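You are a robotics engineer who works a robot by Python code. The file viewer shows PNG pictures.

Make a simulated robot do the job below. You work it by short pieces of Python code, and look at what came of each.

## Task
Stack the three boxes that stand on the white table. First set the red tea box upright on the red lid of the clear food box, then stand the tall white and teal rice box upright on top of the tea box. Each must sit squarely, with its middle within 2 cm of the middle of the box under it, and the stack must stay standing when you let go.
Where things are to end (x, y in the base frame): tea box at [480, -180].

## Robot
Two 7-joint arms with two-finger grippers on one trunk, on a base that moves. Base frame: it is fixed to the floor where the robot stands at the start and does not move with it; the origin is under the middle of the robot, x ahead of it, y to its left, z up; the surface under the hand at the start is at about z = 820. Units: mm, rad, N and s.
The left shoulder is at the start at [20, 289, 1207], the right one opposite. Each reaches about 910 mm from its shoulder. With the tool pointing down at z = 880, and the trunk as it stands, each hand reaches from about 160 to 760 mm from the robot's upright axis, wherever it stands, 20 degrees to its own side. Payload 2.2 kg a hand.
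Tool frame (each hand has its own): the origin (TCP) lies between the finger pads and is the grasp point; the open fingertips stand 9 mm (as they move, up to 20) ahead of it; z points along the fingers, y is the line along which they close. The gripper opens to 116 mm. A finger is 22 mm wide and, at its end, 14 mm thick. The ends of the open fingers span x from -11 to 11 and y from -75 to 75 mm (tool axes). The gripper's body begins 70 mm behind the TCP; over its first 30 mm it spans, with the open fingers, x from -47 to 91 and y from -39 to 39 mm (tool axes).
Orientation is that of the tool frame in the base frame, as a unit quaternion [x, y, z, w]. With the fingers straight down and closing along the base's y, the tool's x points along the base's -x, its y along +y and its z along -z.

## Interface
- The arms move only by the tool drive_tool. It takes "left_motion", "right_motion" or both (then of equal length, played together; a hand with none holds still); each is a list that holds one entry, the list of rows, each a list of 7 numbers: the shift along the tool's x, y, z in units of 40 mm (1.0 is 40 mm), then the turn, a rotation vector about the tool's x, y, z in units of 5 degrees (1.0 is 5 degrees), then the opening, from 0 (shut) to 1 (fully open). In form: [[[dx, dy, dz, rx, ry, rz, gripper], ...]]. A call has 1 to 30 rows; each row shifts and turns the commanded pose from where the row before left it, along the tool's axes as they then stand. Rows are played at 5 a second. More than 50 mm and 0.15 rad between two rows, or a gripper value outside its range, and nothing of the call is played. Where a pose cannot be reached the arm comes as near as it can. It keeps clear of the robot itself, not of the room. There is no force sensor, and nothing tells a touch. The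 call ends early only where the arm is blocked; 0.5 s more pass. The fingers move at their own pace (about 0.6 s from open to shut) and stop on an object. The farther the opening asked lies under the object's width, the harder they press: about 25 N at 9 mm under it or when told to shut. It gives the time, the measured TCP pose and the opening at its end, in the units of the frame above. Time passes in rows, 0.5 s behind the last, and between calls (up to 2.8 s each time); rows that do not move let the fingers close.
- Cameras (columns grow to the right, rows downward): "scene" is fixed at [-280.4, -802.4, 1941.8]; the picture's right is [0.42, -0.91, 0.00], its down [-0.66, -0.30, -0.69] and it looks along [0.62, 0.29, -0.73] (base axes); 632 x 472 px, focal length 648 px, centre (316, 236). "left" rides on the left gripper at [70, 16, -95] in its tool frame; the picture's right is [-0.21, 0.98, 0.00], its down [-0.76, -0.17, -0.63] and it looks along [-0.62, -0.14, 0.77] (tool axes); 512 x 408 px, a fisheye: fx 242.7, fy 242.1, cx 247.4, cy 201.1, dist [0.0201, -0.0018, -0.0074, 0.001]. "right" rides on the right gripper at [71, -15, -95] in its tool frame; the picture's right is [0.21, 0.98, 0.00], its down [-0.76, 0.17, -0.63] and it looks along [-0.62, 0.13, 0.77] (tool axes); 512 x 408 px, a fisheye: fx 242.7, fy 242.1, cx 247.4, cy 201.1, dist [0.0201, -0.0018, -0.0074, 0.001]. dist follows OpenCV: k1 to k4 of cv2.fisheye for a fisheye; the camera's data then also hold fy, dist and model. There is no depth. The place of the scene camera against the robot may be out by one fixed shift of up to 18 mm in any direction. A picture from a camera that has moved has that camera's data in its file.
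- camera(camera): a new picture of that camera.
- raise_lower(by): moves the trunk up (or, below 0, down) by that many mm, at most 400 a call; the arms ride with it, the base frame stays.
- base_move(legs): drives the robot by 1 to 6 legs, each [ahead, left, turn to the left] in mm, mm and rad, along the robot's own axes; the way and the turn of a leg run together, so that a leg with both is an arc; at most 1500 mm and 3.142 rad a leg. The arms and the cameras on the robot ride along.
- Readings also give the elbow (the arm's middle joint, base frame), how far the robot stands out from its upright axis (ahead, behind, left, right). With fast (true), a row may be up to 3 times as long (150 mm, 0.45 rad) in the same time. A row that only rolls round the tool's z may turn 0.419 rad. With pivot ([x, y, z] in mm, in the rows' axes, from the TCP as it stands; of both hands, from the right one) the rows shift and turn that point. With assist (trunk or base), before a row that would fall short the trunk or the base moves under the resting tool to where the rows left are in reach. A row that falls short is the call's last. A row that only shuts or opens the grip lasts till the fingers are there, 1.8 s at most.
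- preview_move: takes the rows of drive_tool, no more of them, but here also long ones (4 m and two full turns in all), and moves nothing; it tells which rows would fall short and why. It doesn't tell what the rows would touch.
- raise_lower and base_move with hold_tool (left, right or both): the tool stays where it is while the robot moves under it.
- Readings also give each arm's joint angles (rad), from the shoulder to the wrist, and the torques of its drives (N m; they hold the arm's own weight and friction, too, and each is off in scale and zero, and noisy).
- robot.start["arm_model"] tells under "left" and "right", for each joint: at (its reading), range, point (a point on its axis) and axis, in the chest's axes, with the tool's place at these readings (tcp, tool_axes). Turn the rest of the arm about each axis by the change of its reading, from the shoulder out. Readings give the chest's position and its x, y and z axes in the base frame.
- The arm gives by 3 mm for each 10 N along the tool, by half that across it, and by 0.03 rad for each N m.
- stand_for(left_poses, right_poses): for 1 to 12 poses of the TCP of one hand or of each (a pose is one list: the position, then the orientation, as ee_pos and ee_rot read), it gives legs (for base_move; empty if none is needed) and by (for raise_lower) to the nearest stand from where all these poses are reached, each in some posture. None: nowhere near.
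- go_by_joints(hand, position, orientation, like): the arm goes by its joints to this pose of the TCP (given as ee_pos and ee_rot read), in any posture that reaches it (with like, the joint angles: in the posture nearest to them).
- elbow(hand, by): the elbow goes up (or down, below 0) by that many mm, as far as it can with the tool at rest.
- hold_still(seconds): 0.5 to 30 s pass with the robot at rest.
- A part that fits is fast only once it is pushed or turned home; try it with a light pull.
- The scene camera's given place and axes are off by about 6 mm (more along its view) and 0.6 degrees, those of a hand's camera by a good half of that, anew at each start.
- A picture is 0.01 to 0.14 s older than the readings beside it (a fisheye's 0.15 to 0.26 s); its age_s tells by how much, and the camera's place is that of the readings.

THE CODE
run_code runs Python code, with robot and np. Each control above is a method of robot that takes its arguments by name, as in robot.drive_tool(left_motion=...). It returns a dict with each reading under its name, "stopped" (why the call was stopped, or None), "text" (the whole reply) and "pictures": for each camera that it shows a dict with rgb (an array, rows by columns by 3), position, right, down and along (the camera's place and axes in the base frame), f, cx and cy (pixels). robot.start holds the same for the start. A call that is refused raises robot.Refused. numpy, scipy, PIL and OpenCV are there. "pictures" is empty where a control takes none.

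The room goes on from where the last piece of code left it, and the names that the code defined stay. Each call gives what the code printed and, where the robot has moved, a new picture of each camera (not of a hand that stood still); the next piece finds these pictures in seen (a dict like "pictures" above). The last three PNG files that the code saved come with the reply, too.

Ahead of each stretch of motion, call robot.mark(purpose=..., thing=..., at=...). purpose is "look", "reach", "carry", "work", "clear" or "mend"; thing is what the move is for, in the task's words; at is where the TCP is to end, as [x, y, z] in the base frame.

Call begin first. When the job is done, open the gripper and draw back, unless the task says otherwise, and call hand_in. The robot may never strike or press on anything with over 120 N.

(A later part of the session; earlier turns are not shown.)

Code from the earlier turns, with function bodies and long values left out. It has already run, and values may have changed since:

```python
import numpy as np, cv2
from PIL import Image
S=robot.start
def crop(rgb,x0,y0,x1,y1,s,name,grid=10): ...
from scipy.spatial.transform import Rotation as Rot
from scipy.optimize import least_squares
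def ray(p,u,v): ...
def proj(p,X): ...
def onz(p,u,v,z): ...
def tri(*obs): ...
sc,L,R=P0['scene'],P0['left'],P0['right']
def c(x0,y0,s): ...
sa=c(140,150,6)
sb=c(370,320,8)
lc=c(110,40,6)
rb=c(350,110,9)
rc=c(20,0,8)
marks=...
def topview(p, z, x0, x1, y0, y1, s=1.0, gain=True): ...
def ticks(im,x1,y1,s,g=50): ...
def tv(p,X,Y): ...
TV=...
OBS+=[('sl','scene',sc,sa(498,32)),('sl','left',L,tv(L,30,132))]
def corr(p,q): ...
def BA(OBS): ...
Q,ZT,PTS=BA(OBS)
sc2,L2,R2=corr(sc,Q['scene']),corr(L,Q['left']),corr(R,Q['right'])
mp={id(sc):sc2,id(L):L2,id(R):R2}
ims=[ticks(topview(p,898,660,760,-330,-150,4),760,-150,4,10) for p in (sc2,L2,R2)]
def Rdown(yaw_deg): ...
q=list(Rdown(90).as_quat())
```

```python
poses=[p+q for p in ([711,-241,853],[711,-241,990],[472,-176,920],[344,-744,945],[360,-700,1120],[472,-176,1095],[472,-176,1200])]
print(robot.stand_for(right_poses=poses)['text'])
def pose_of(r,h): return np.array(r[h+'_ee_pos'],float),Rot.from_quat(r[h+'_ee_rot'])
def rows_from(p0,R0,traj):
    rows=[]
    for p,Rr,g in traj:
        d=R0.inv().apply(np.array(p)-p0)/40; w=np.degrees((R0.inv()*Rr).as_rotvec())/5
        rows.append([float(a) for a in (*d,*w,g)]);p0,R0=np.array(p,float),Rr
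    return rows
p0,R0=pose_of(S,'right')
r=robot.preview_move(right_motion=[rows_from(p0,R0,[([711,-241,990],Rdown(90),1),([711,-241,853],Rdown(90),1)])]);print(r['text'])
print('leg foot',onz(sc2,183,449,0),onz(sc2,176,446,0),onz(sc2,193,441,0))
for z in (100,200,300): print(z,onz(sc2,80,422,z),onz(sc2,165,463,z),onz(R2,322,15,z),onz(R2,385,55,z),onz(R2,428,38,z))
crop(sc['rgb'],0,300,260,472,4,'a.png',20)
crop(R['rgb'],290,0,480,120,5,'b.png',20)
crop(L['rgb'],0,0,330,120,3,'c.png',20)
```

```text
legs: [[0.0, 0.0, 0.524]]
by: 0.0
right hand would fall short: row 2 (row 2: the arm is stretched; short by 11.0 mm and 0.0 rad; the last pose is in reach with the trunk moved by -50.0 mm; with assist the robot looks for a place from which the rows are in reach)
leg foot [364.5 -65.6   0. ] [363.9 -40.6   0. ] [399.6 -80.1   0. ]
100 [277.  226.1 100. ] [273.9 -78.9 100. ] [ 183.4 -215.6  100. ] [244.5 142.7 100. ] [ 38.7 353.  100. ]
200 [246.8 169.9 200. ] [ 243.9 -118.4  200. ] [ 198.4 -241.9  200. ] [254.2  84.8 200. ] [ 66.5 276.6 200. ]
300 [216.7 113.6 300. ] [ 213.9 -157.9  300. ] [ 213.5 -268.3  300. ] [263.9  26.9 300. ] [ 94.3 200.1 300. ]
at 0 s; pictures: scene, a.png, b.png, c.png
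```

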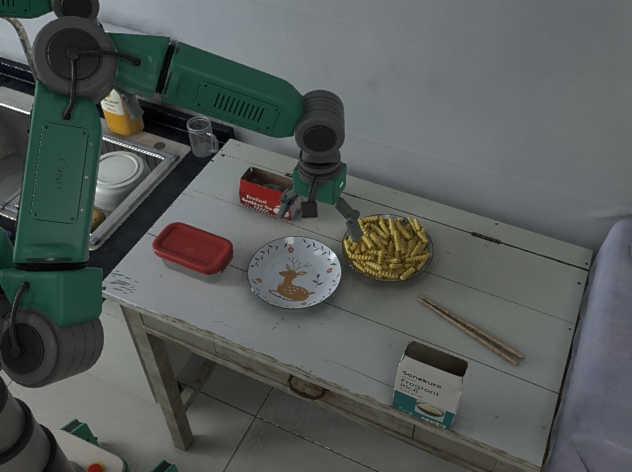

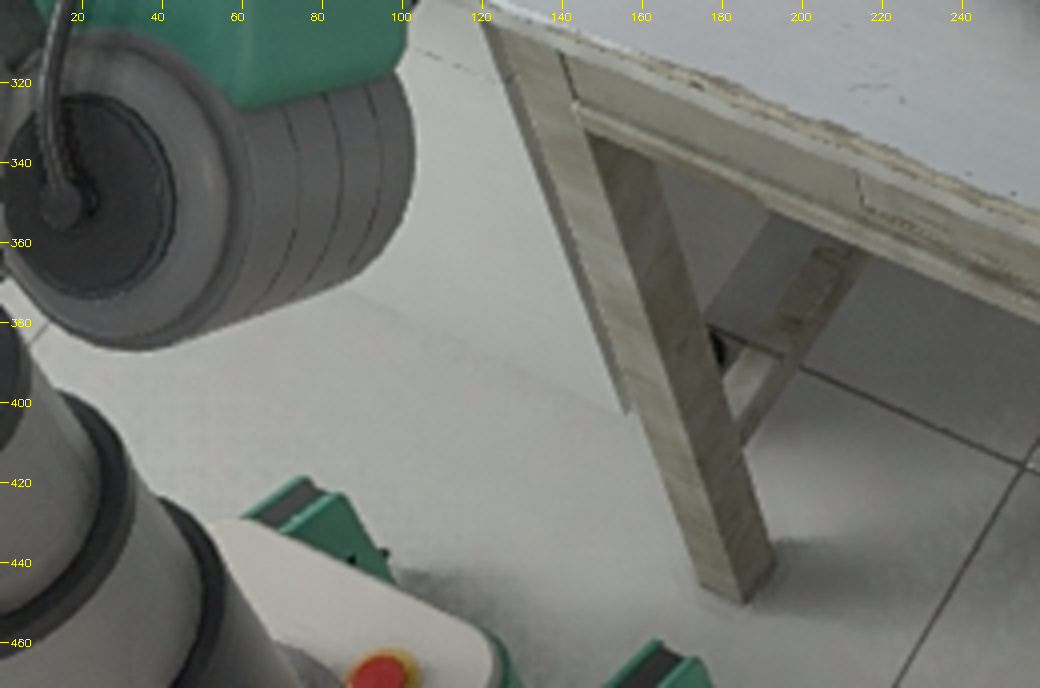

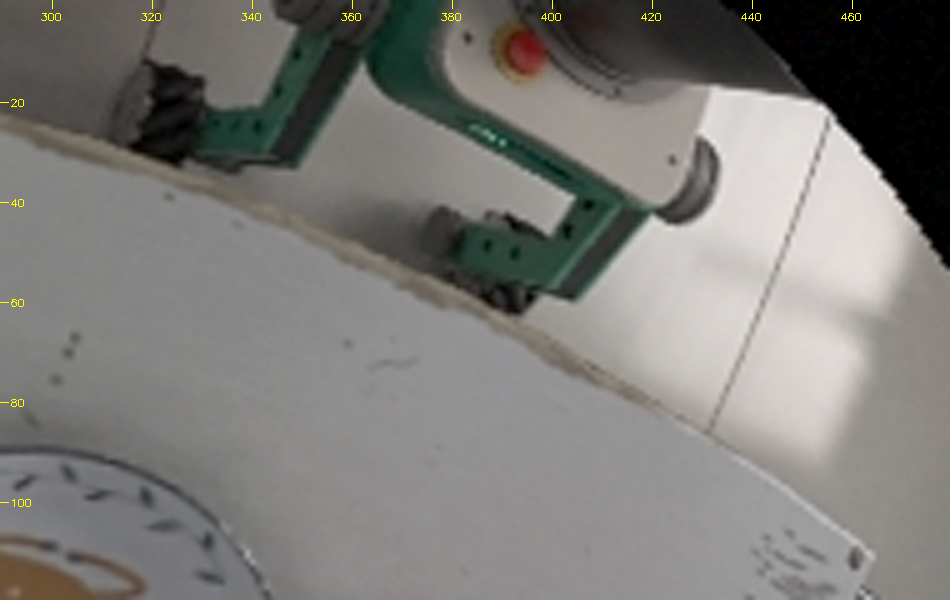

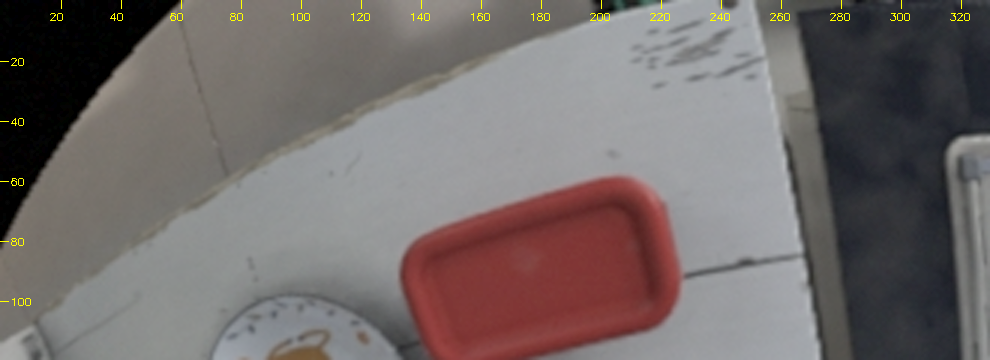

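```python
def prev(th,way):
    T=Rot.from_euler('z',-th)
    tr=[(T.apply(p),T*Rr,1) for p,Rr in way]
    return robot.preview_move(right_motion=[rows_from(p0,R0,tr)])['text']
way=[([711,-241,990],Rdown(90)),([711,-241,853],Rdown(90)),([711,-241,960],Rdown(90)),([472,-176,970],Rdown(90)),([472,-176,920],Rdown(90)),([472,-176,1030],Rdown(90)),
([400,-450,1060],Rdown(90)),([344,-744,1040],Rdown(90)),([344,-744,945],Rdown(90)),([344,-744,1020],Rdown(90)),([410,-450,1120],Rdown(90)),([472,-176,1130],Rdown(90)),([472,-176,1090],Rdown(90)),([472,-176,1200],Rdown(90))]
for th in (0.18,0.22,0.26): print(th,prev(th,way))
way2=way[:10]+[([410,-450,1120],Rdown(45)),([472,-176,1130],Rdown(0)),([472,-176,1090],Rdown(0)),([472,-176,1200],Rdown(0))]
print(prev(.22,way2))
```

```text
0.18 every row is in reach
0.22 every row is in reach
0.26 every row is in reach
right hand would fall short: row 12 (row 12: the arm would meet the robot's body; short by 219.0 mm and 0.611 rad; another posture of the arm reaches the last pose; with assist the robot looks for a place from which the rows are in reach)
at 0 s; pictures: scene
```

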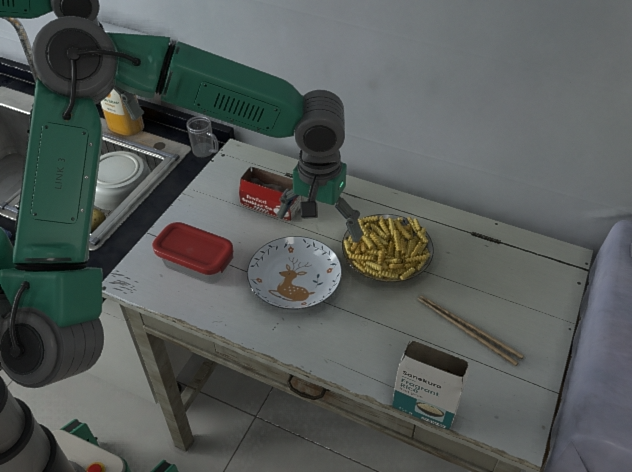

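```python
for th in (0.2,0.26,0.3):
  for name,w in dict(a=way[:11]+[([472,-176,1130],Rdown(90)),([472,-176,1130],Rdown(45)),([472,-176,1130],Rdown(0)),([472,-176,1090],Rdown(0))],
   b=way[:11]+[([472,-176,1130],Rdown(90)),([472,-176,1130],Rdown(135)),([472,-176,1130],Rdown(180)),([472,-176,1090],Rdown(180))],
   c=way[:10]+[([440,-450,1100],Rdown(45)),([472,-176,1110],Rdown(0)),([472,-176,1090],Rdown(0))]).items():
    print(th,name,prev(th,w))
```

```text
0.2 a every row is in reach
0.2 b every row is in reach
0.2 c right hand would fall short: row 12 (row 12: the arm would meet the robot's body; short by 203.0 mm and 0.576 rad; another posture of the arm reaches the last pose; with assist the robot looks for a place from which the rows are in reach)
0.26 a every row is in reach
0.26 b every row is in reach
0.26 c right hand would fall short: row 12 (row 12: the arm would meet the robot's body; short by 191.0 mm and 0.541 rad; another posture of the arm reaches the last pose; with assist the robot looks for a place from which the rows are in reach)
0.3 a right hand would fall short: row 12 (row 12: the arm would meet the robot's body; short by 94.0 mm and 0.0 rad; another posture of the arm reaches the last pose; with assist the robot looks for a place from which the rows are in reach)
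0.3 b right hand would fall short: row 12 (row 12: the arm would meet the robot's body; short by 94.0 mm and 0.0 rad; another posture of the arm reaches the last pose; with assist the robot looks for a place from which the rows are in reach)
0.3 c right hand would fall short: row 12 (row 12: the arm would meet the robot's body; short by 184.0 mm and 0.524 rad; another posture of the arm reaches the last pose; with assist the robot looks for a place from which the rows are in reach)
at 0 s; pictures: scene
```

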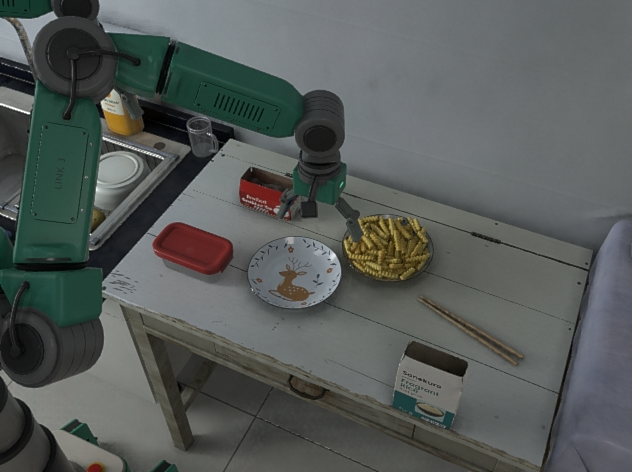

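```python
robot.mark(purpose='reach',thing='red tea box',at=[711,-241,853])
r=robot.base_move(legs=[[0,0,0.22]]);print(r['text']);last=r
```

```text
t: 1.8
left_ee_pos: [471.0, 54.6, 1217.3]
left_ee_rot: [-0.11, 0.994, 0.0, -0.001]
left_width: 114.6
left_joint angles: [2.545, -0.202, 0.777, 1.272, -0.29, -1.311, 0.834]
left_joint torques: [18.12, 9.17, 2.99, -7.08, -0.15, -0.12, -0.3]
left_elbow: [186.2, 242.1, 1484.8]
right_ee_pos: [524.2, -393.1, 1137.8]
right_ee_rot: [-0.11, 0.994, 0.001, -0.001]
right_width: 114.5
right_joint angles: [2.398, -0.281, -0.988, 1.841, -2.316, 1.176, 1.979]
right_joint torques: [18.36, -1.78, -6.85, -4.88, -0.07, 0.05, -0.01]
right_elbow: [314.0, -144.9, 1456.9]
trunk travel left (down, up): [-350.0, 140.0]
robot x, y, heading: [1.3, 1.5, 0.216]
stands out: [527.0, 313.0, 354.0, 574.0]
chest position: [5.5, -0.9, 1205.9]
chest axes: [[0.976, 0.2176, -0.0039], [-0.2176, 0.976, 0.0021], [0.0043, -0.0012, 1.0]]
at 2 s; pictures: scene, right, left
```

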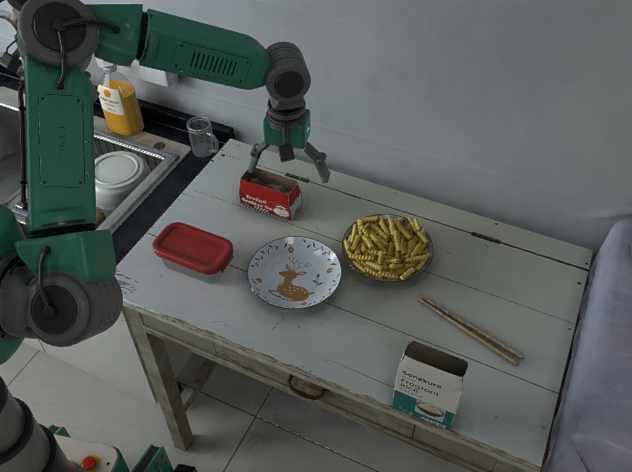

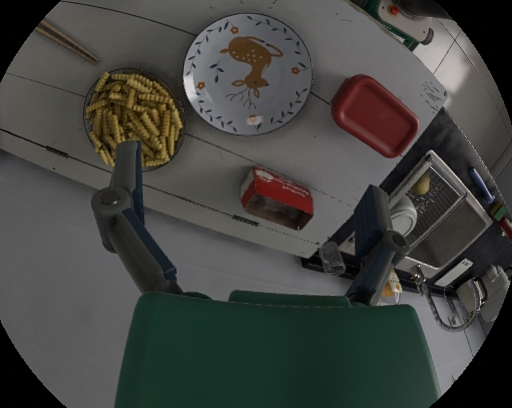

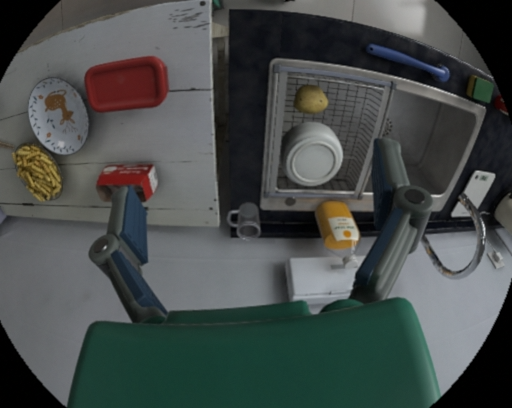

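```python
P1=dict(seen)
def C(P,k): return corr(P[k],Q[k])
def boxlines(cx,cy,z0,yaw,levels):
    Rz=Rot.from_euler('z',yaw,degrees=True);rings=[]
    for h,a,b in levels:
        rings.append(np.array([Rz.apply([sx*a/2,sy*b/2,h])+[cx,cy,z0] for sx,sy in((1,1),(1,-1),(-1,-1),(-1,1))]))
    ls=[(r[i],r[(i+1)%4]) for r in rings for i in range(4)]+[(rings[j][i],rings[j+1][i]) for j in range(len(rings)-1) for i in range(4)]
    return ls
def overlay(p,ls,s=8,m=15,pts=[],size=None):
    allp=proj(p,np.array([a for l in ls for a in l]))
    x0,y0=np.maximum(allp.min(0).astype(int)-m,0);x1,y1=allp.max(0).astype(int)+m
    sub=np.ascontiguousarray(p['rgb'][y0:y1,x0:x1])
    if size: s=size/max(sub.shape[:2])
    im=cv2.resize(sub,None,fx=s,fy=s,interpolation=cv2.INTER_CUBIC)
    im=np.clip((im/255.)**0.75*255*1.1,0,255).astype(np.uint8)
    for a,b in ls:
        uv=(proj(p,np.linspace(a,b,10))-[x0,y0]+.5)*s
        cv2.polylines(im,[(uv*16).astype(np.int32)],False,(0,255,255),1,cv2.LINE_AA,4)
    for a in pts:
        uv=(proj(p,a)[0]-[x0,y0]+.5)*s;cv2.circle(im,tuple(int(t) for t in uv),4,(255,255,0),1)
    print('crop',x0,y0,round(s,3))
    return im
TEA=[(0,62,136),(48,62,136),(79,48,124)]
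ls=boxlines(711.5,-240,820,-1,TEA)
for n,k in zip('abc',('scene','right','left')):
    Image.fromarray(overlay(C(P1,k),ls,size=900,m=25,pts=[PTS['m2'],PTS['h1'],PTS['sl']])).save(n+'.png')
```

```text
crop 213 141 7.965
crop 215 140 7.317
crop 69 138 7.965
at 2 s; pictures: a.png, b.png, c.png
```

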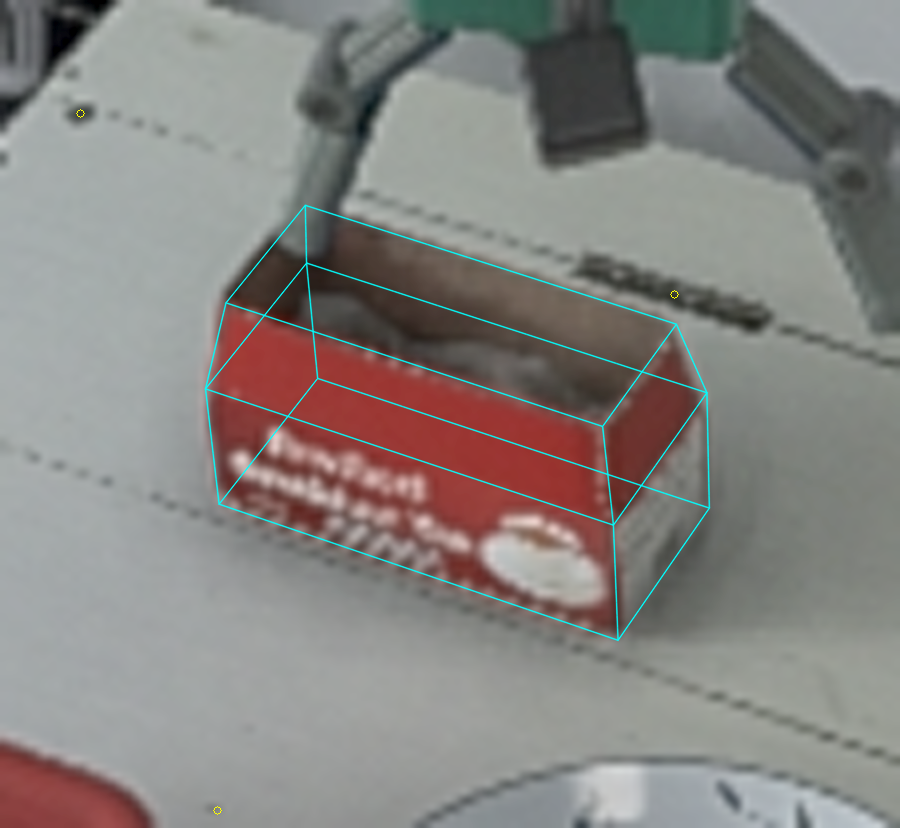

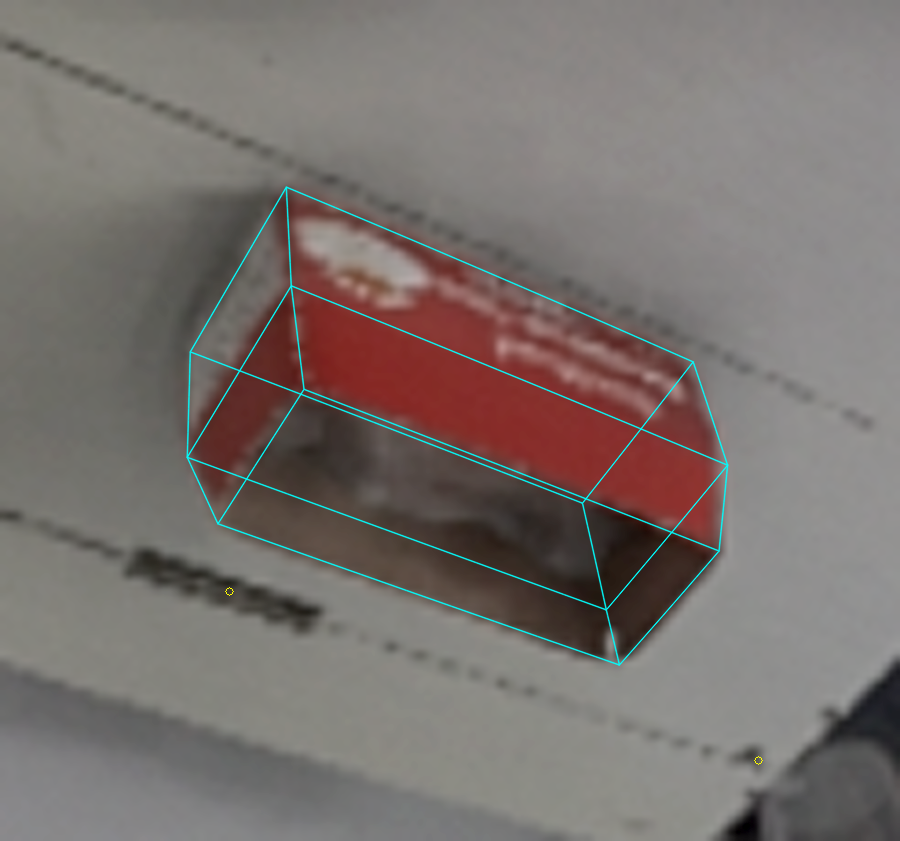

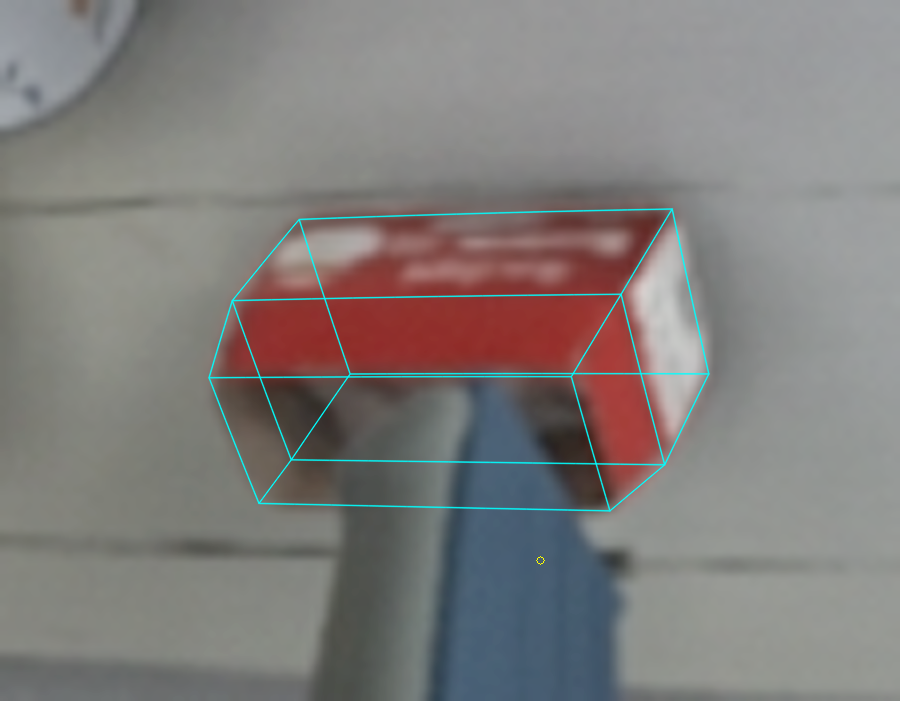

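```python
from scipy.interpolate import CubicSpline
def path(p0,R0,pts,R1,g0,g1,n=None,vmax=38,wmax=0.13,rot_end=1.0,rot_start=0.,g_span=(0,1)):
    P=np.array([p0]+list(pts),float)
    t=np.r_[0,np.cumsum(np.linalg.norm(np.diff(P,axis=0),axis=1)+1e-6)]
    f=CubicSpline(t,P,bc_type='natural') if len(P)>2 else (lambda s:P[0]+np.outer(s/t[-1],P[1]-P[0]))
    rv=(R0.inv()*R1).as_rotvec()
    def ease(u,a=0.25):
        u=np.clip(u,0,1);v=1/(1-a)
        return np.where(u<a,v*u*u/(2*a),np.where(u>1-a,1-v*(1-u)**2/(2*a),v*(u-a/2)))
    for N in ([n] if n else range(2,31)):
        u=np.arange(N+1)/N;X=f(ease(u)*t[-1]);w=ease((u-rot_start)/(rot_end-rot_start))
        if np.linalg.norm(np.diff(X,axis=0),axis=1).max()<=vmax and np.diff(w).max()*np.linalg.norm(rv)<=wmax: break
    g=g0+(g1-g0)*np.clip((u-g_span[0])/(g_span[1]-g_span[0]),0,1)
    return [(X[i],R0*Rot.from_rotvec(rv*w[i]),float(g[i])) for i in range(1,N+1)]
def show(r,h='right'):
    p,Rr=pose_of(r,h);e=(Rr*Rdown(0).inv()).as_euler('zyx',degrees=True)
    print('t',r['t'],'stopped',r['stopped'],'pos',p,'yaw,pitch,roll',e.round(2).tolist(),'w',r[h+'_width'],'elbow',r[h+'_elbow']);print('q',list(r[h+'_joint angles']),'tau',list(r[h+'_joint torques']),'chest',r['chest position'])
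pc,Rc=pose_of(last,'right')
tr=path(pc,Rc,[[660,-283,1050],[711,-240,945]],Rdown(89),1,0.85,rot_end=0.95)
rows=rows_from(pc,Rc,tr);print(len(rows),np.array([a[0] for a in tr]))
pv=robot.preview_move(right_motion=[rows+rows_from(tr[-1][0],tr[-1][1],[([711,-240,852],Rdown(89),1)])])['text'];print(pv)
if 'every row' in pv:
    robot.mark(purpose='reach',thing='red tea box',at=[711,-240,852])
    last=robot.drive_tool(right_motion=[rows]);show(last);cmd=tr[-1]
```

```text
15 [[ 527.2 -390.7 1136.6]
 [ 536.  -383.6 1132.8]
 [ 550.8 -371.7 1126.5]
 [ 570.9 -355.5 1117.3]
 [ 592.  -338.4 1106.4]
 [ 612.2 -322.1 1094.2]
 [ 631.  -306.7 1080.2]
 [ 648.3 -292.6 1064. ]
 [ 663.6 -280.  1045. ]
 [ 677.  -268.9 1023.4]
 [ 688.8 -258.9  999.6]
 [ 698.7 -250.5  976.2]
 [ 705.6 -244.6  959. ]
 [ 709.7 -241.2  948.5]
 [ 711.  -240.   945. ]]
every row is in reach
t 7.0 stopped None pos [ 708.7 -240.6  945.8] yaw,pitch,roll [89.03, 0.24, 0.08] w 96.4 elbow [412.9, -165.7, 1313.7]
q [1.941, -0.15, -0.595, 1.127, -2.419, 1.026, 1.274] tau [25.77, -0.16, -5.47, -5.49, -0.15, 0.14, 0.0] chest [4.7, -0.6, 1203.0]
at 7 s; pictures: scene, right
```

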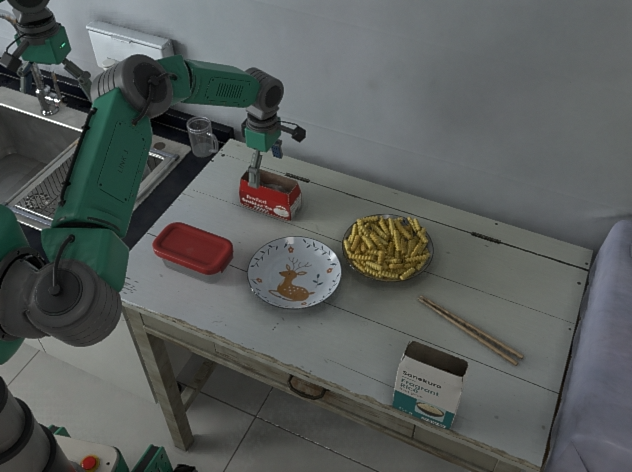

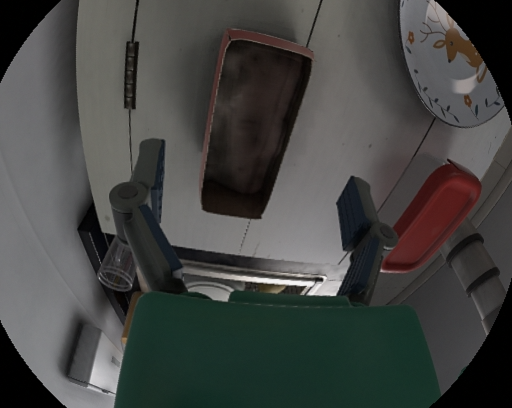

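```python
P2=dict(seen)
Image.fromarray(overlay(C(P2,'right'),ls,size=1000,m=25,pts=[PTS['m2'],PTS['h1'],PTS['sl']])).save('a.png')
im=cv2.resize(np.ascontiguousarray(P2['right']['rgb'][10:240,170:340]),None,fx=4.5,fy=4.5,interpolation=cv2.INTER_CUBIC)
Image.fromarray(np.clip((im/255.)**0.5*255*1.2,0,255).astype(np.uint8)).save('b.png')
Image.fromarray(ticks(topview(C(P2,'right'),820,500,900,-420,-20,2.4),900,-20,2.4,20)).save('c.png')
print({k:v for k,v in P2['right'].items() if k!='rgb'})
```

```text
crop 172 7 4.255
{'position': array([ 723.9, -311.3, 1041.3]), 'right': array([-1. , -0.2,  0. ]), 'down': array([-0.1,  0.8,  0.6]), 'along': array([-0.1,  0.6, -0.8]), 'f': 242.7, 'cx': 247.4, 'cy': 201.1, 'fy': 242.1, 'dist': array([ 0., -0., -0.,  0.]), 'model': 'fisheye', 'age_s': 0.189}
at 7 s; pictures: a.png, b.png, c.png
```

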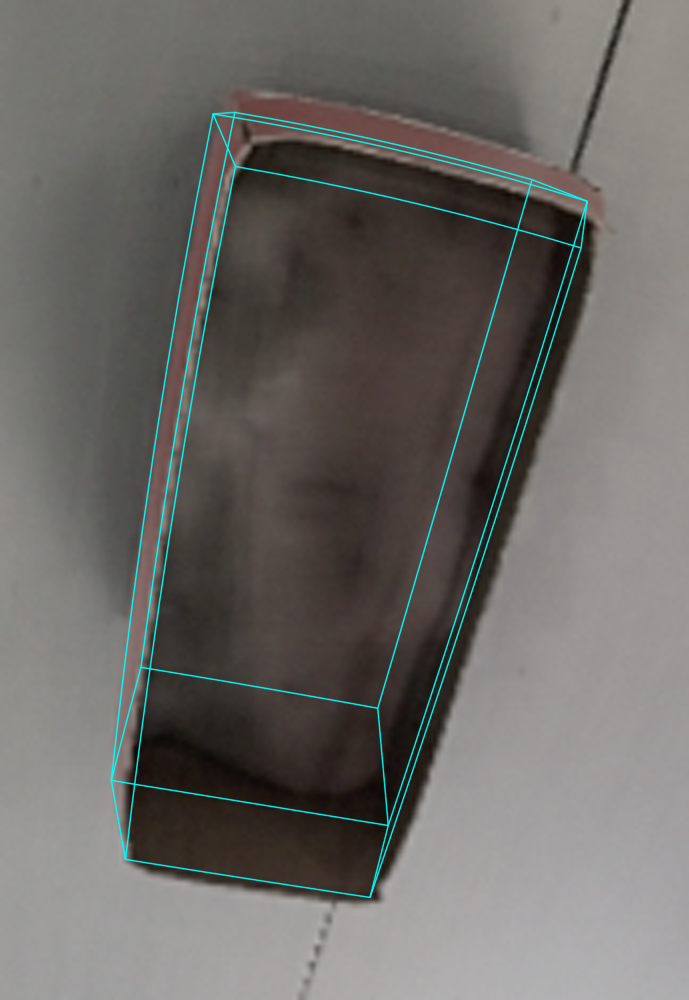

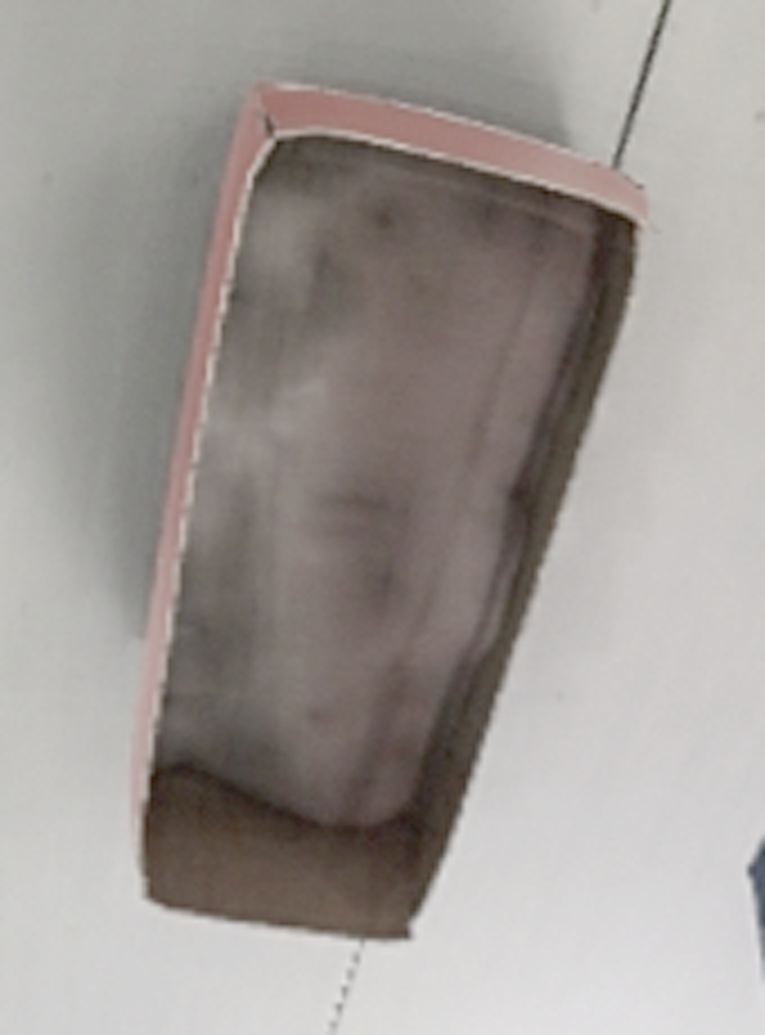

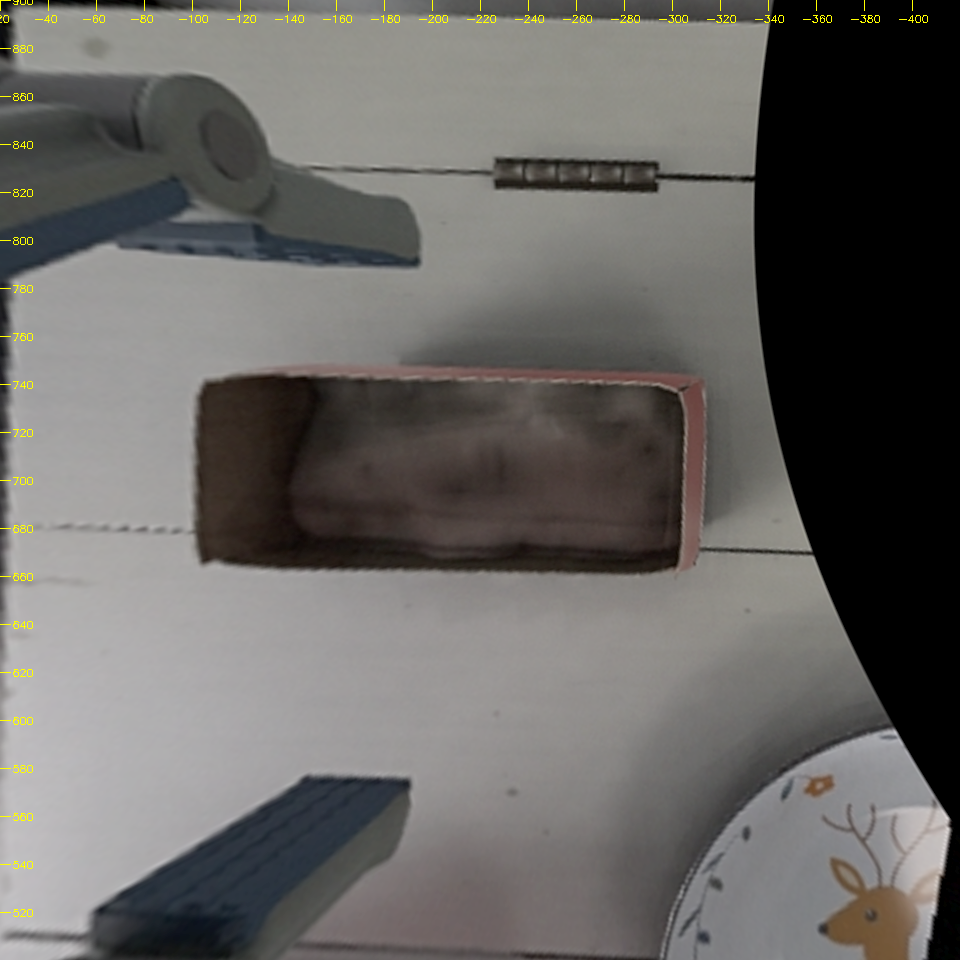

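```python
pc,Rc=pose_of(last,'right')
tr=path(pc,Rc,[[710.5,-241.5,851]],Rdown(89),0.85,0.85,n=6)
tr+=[(tr[-1][0],tr[-1][1],0.85),(tr[-1][0],tr[-1][1],0.35),(tr[-1][0],tr[-1][1],0.35)]
robot.mark(purpose='reach',thing='red tea box',at=[710.5,-241.5,851])
last=robot.drive_tool(right_motion=[rows_from(pc,Rc,tr)]);show(last)
```

```text
t 9.8 stopped None pos [ 711.6 -240.6  852.3] yaw,pitch,roll [89.03, -0.08, -0.24] w 61.5 elbow [432.4, -178.9, 1249.4]
q [1.759, -0.108, -0.565, 1.019, -2.398, 0.92, 1.29] tau [24.5, 0.42, -3.9, -5.13, 0.04, 0.3, 0.07] chest [4.3, -0.8, 1203.1]
at 10 s; pictures: scene, right
```

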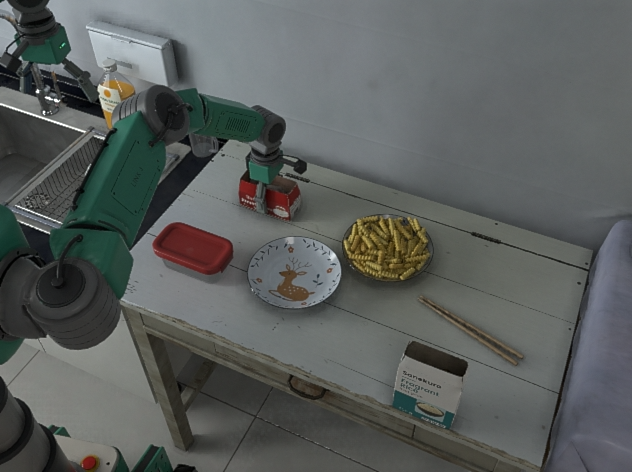

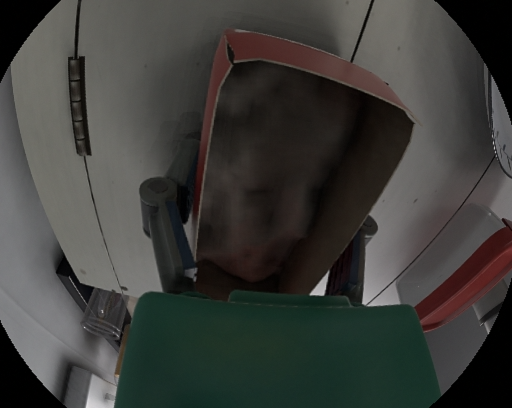

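```python
P3=dict(seen);G_tea=pose_of(last,'right')
pc,Rc=pose_of(last,'right')
tr=path(pc,Rc,[[708,-239.5,895],[660,-224,955],[560,-196,975],[490,-179,965],[471.5,-175.5,940]],Rdown(89),0.35,0.35,vmax=32)
rows=rows_from(pc,Rc,tr);print(len(rows),np.array([a[0] for a in tr]))
pv=robot.preview_move(right_motion=[rows])['text'];print(pv)
if 'every row' in pv:
    robot.mark(purpose='carry',thing='red tea box',at=[471.5,-175.5,917])
    last=robot.drive_tool(right_motion=[rows]);show(last)
    PL=robot.camera(camera='left')['pictures']
    crop(PL['left']['rgb'],40,30,200,160,6,'a.png')
```

```text
15 [[ 711.6 -240.6  856.3]
 [ 711.5 -240.6  868.2]
 [ 709.6 -240.   887.7]
 [ 700.7 -237.1  913.2]
 [ 682.9 -231.2  937. ]
 [ 659.9 -224.   955.1]
 [ 634.4 -216.4  965.9]
 [ 607.1 -208.6  971.4]
 [ 578.  -200.7  973.9]
 [ 547.2 -192.7  975.8]
 [ 516.8 -185.1  975.5]
 [ 492.9 -179.6  967.2]
 [ 480.1 -177.   953.7]
 [ 473.6 -175.9  943.5]
 [ 471.5 -175.5  940. ]]
every row is in reach
t 13.2 stopped None pos [ 472.1 -176.2  938.3] yaw,pitch,roll [89.03, -0.16, -0.33] w 61.5 elbow [315.8, -130.8, 1449.7]
q [2.407, -0.264, -0.126, 2.107, -2.381, 0.403, 1.173] tau [18.6, 3.45, -2.71, -3.06, -0.03, 0.06, -0.06] chest [5.5, -1.0, 1206.2]
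at 13 s; pictures: scene, right, a.png
```

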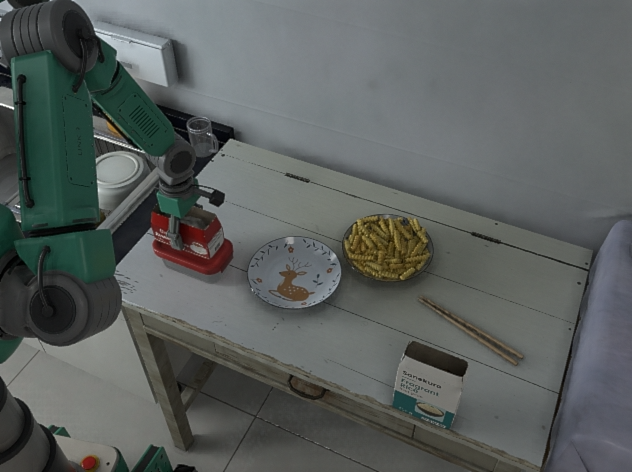

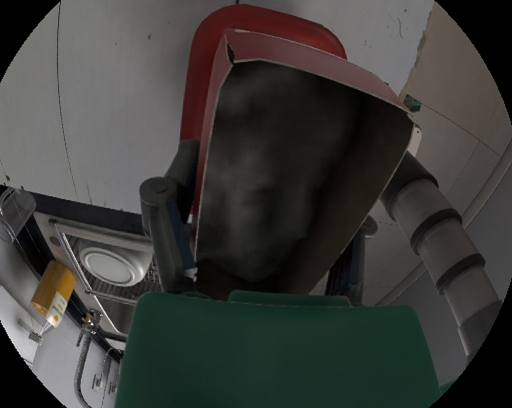

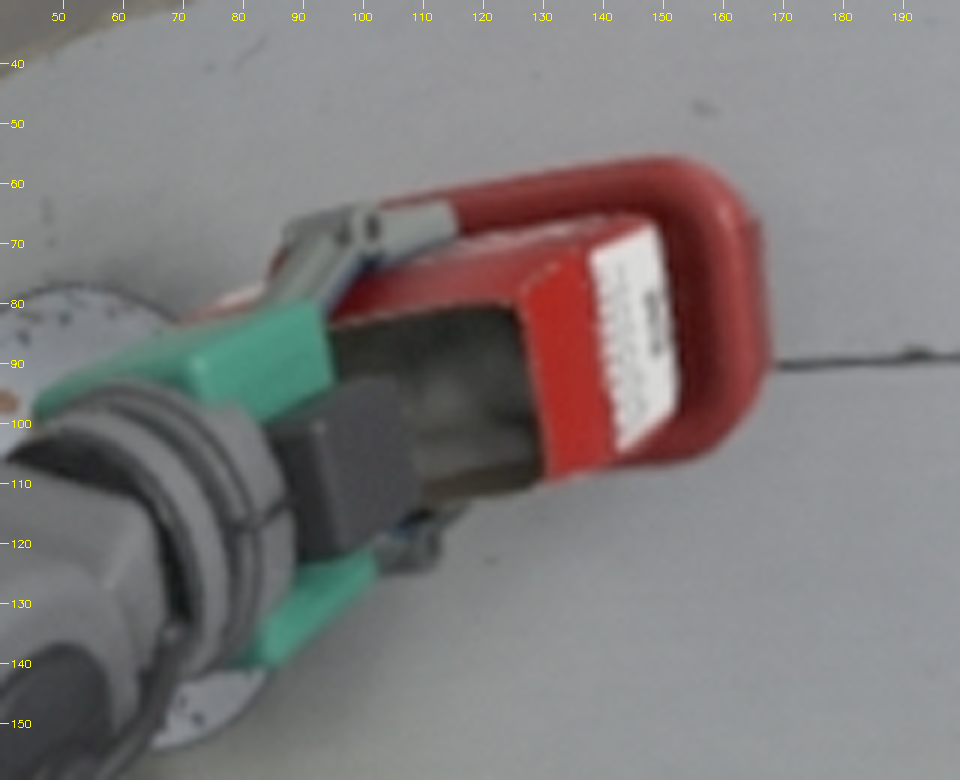

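```python
P4=dict(seen);P4['left']=PL['left']
def rrect(cx,cy,z,a,b,rad,yaw):
    pts=[]
    for (sx,sy),a0 in zip(((1,1),(-1,1),(-1,-1),(1,-1)),(0,90,180,270)):
        for t in np.radians(a0+np.linspace(0,90,5)):
            pts.append([sx*(a/2-rad)+rad*np.cos(t),sy*(b/2-rad)+rad*np.sin(t),0])
    pts=Rot.from_euler('z',yaw,degrees=True).apply(pts)+[cx,cy,z]
    return [(pts[i],pts[(i+1)%len(pts)]) for i in range(len(pts))]
LID=rrect(471.5,-175.5,885,96,167,27,-1)
pc,Rc=pose_of(last,'right')
ls2=boxlines(pc[0]-0.3,pc[1]-0.3,pc[2]-32.3,-1,TEA)+LID
Image.fromarray(overlay(C(P4,'scene'),ls2,size=900,m=15)).save('a.png')
Image.fromarray(overlay(C(P4,'left'),ls2,size=900,m=15)).save('b.png')
Image.fromarray(overlay(C(P4,'right'),ls2,size=900,m=15)).save('c.png')
```

```text
crop 136 180 8.108
crop 45 41 6.767
crop 162 0 2.639
at 13 s; pictures: a.png, b.png, c.png
```

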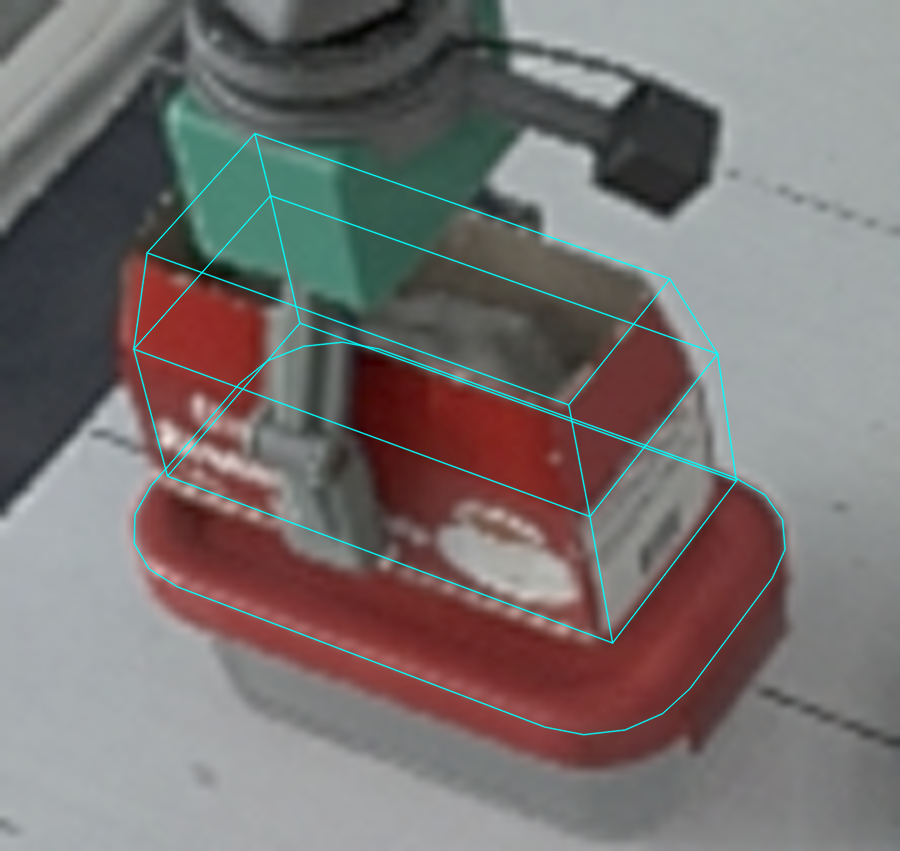

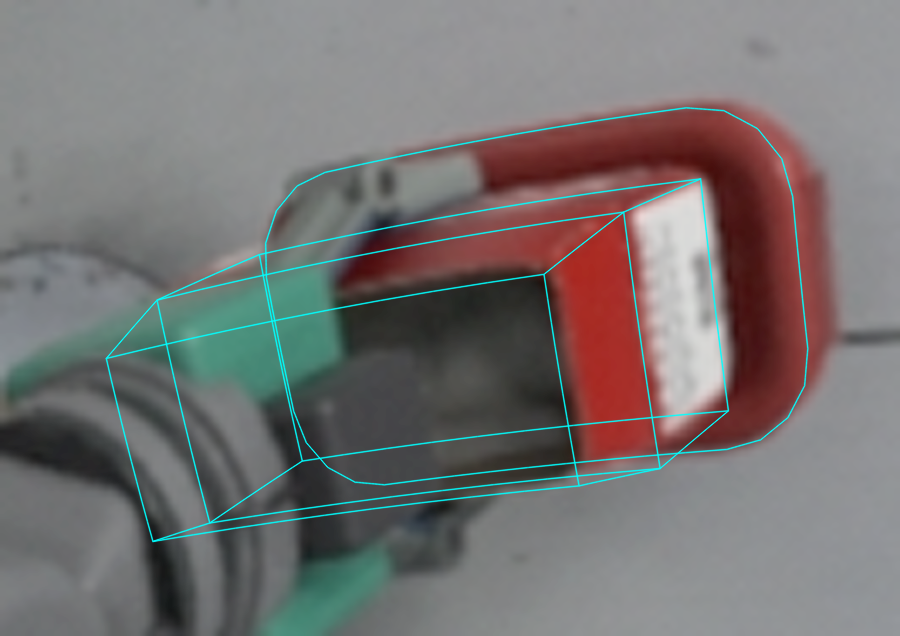

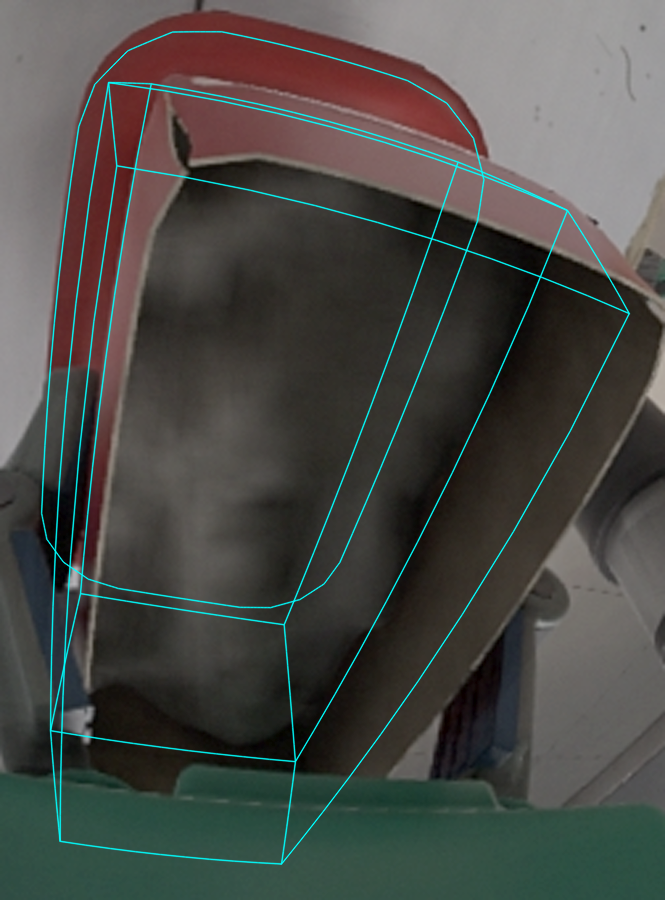

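```python
pc,Rc=pose_of(last,'right')
tgt=np.array([pc[0]+2.7,pc[1]-0.8,916.])
tr=path(pc,Rc,[tgt],Rdown(89),0.35,0.35,n=5)
last=robot.drive_tool(right_motion=[rows_from(pc,Rc,tr)]);show(last)
PL=robot.camera(camera='left')['pictures']
```

```text
t 14.5 stopped None pos [ 474.4 -176.5  920.2] yaw,pitch,roll [88.87, -0.08, -0.24] w 61.5 elbow [330.8, -134.3, 1433.1]
q [2.349, -0.248, -0.126, 2.079, -2.361, 0.372, 1.154] tau [15.09, 2.89, -1.45, -2.04, 0.06, 0.08, -0.07] chest [3.6, -0.3, 1207.0]
at 14 s; pictures: scene, right
```

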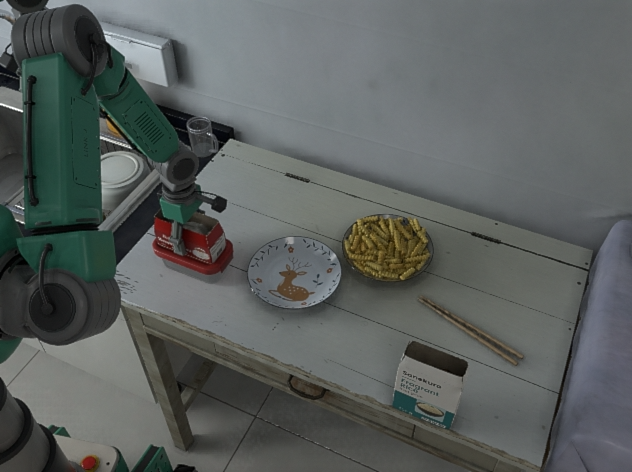

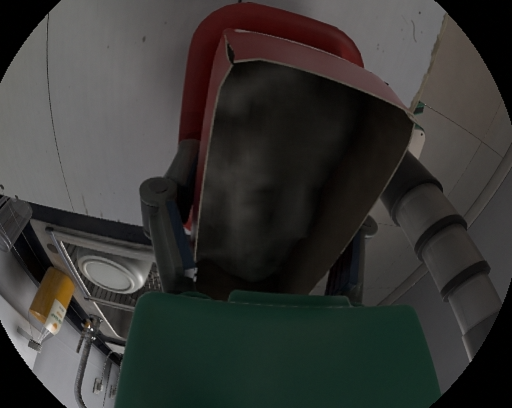

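```python
P5=dict(seen);P5['left']=PL['left']
crop(P5['scene']['rgb'],140,190,250,290,9,'a.png')
crop(P5['left']['rgb'],70,45,180,130,9,'b.png')
a=P4['right']['rgb'].astype(float);b=P5['right']['rgb'].astype(float)
d=np.stack([a.mean(2),b.mean(2),b.mean(2)],2)
crop(np.clip(d*1.6,0,255).astype(np.uint8),150,0,440,310,3,'c.png',20)
for i in range(2):
    r=robot.camera(camera='scene');print(r['text'][:900])
```

```text
taken
taken
at 14 s; pictures: a.png, b.png, c.png
```

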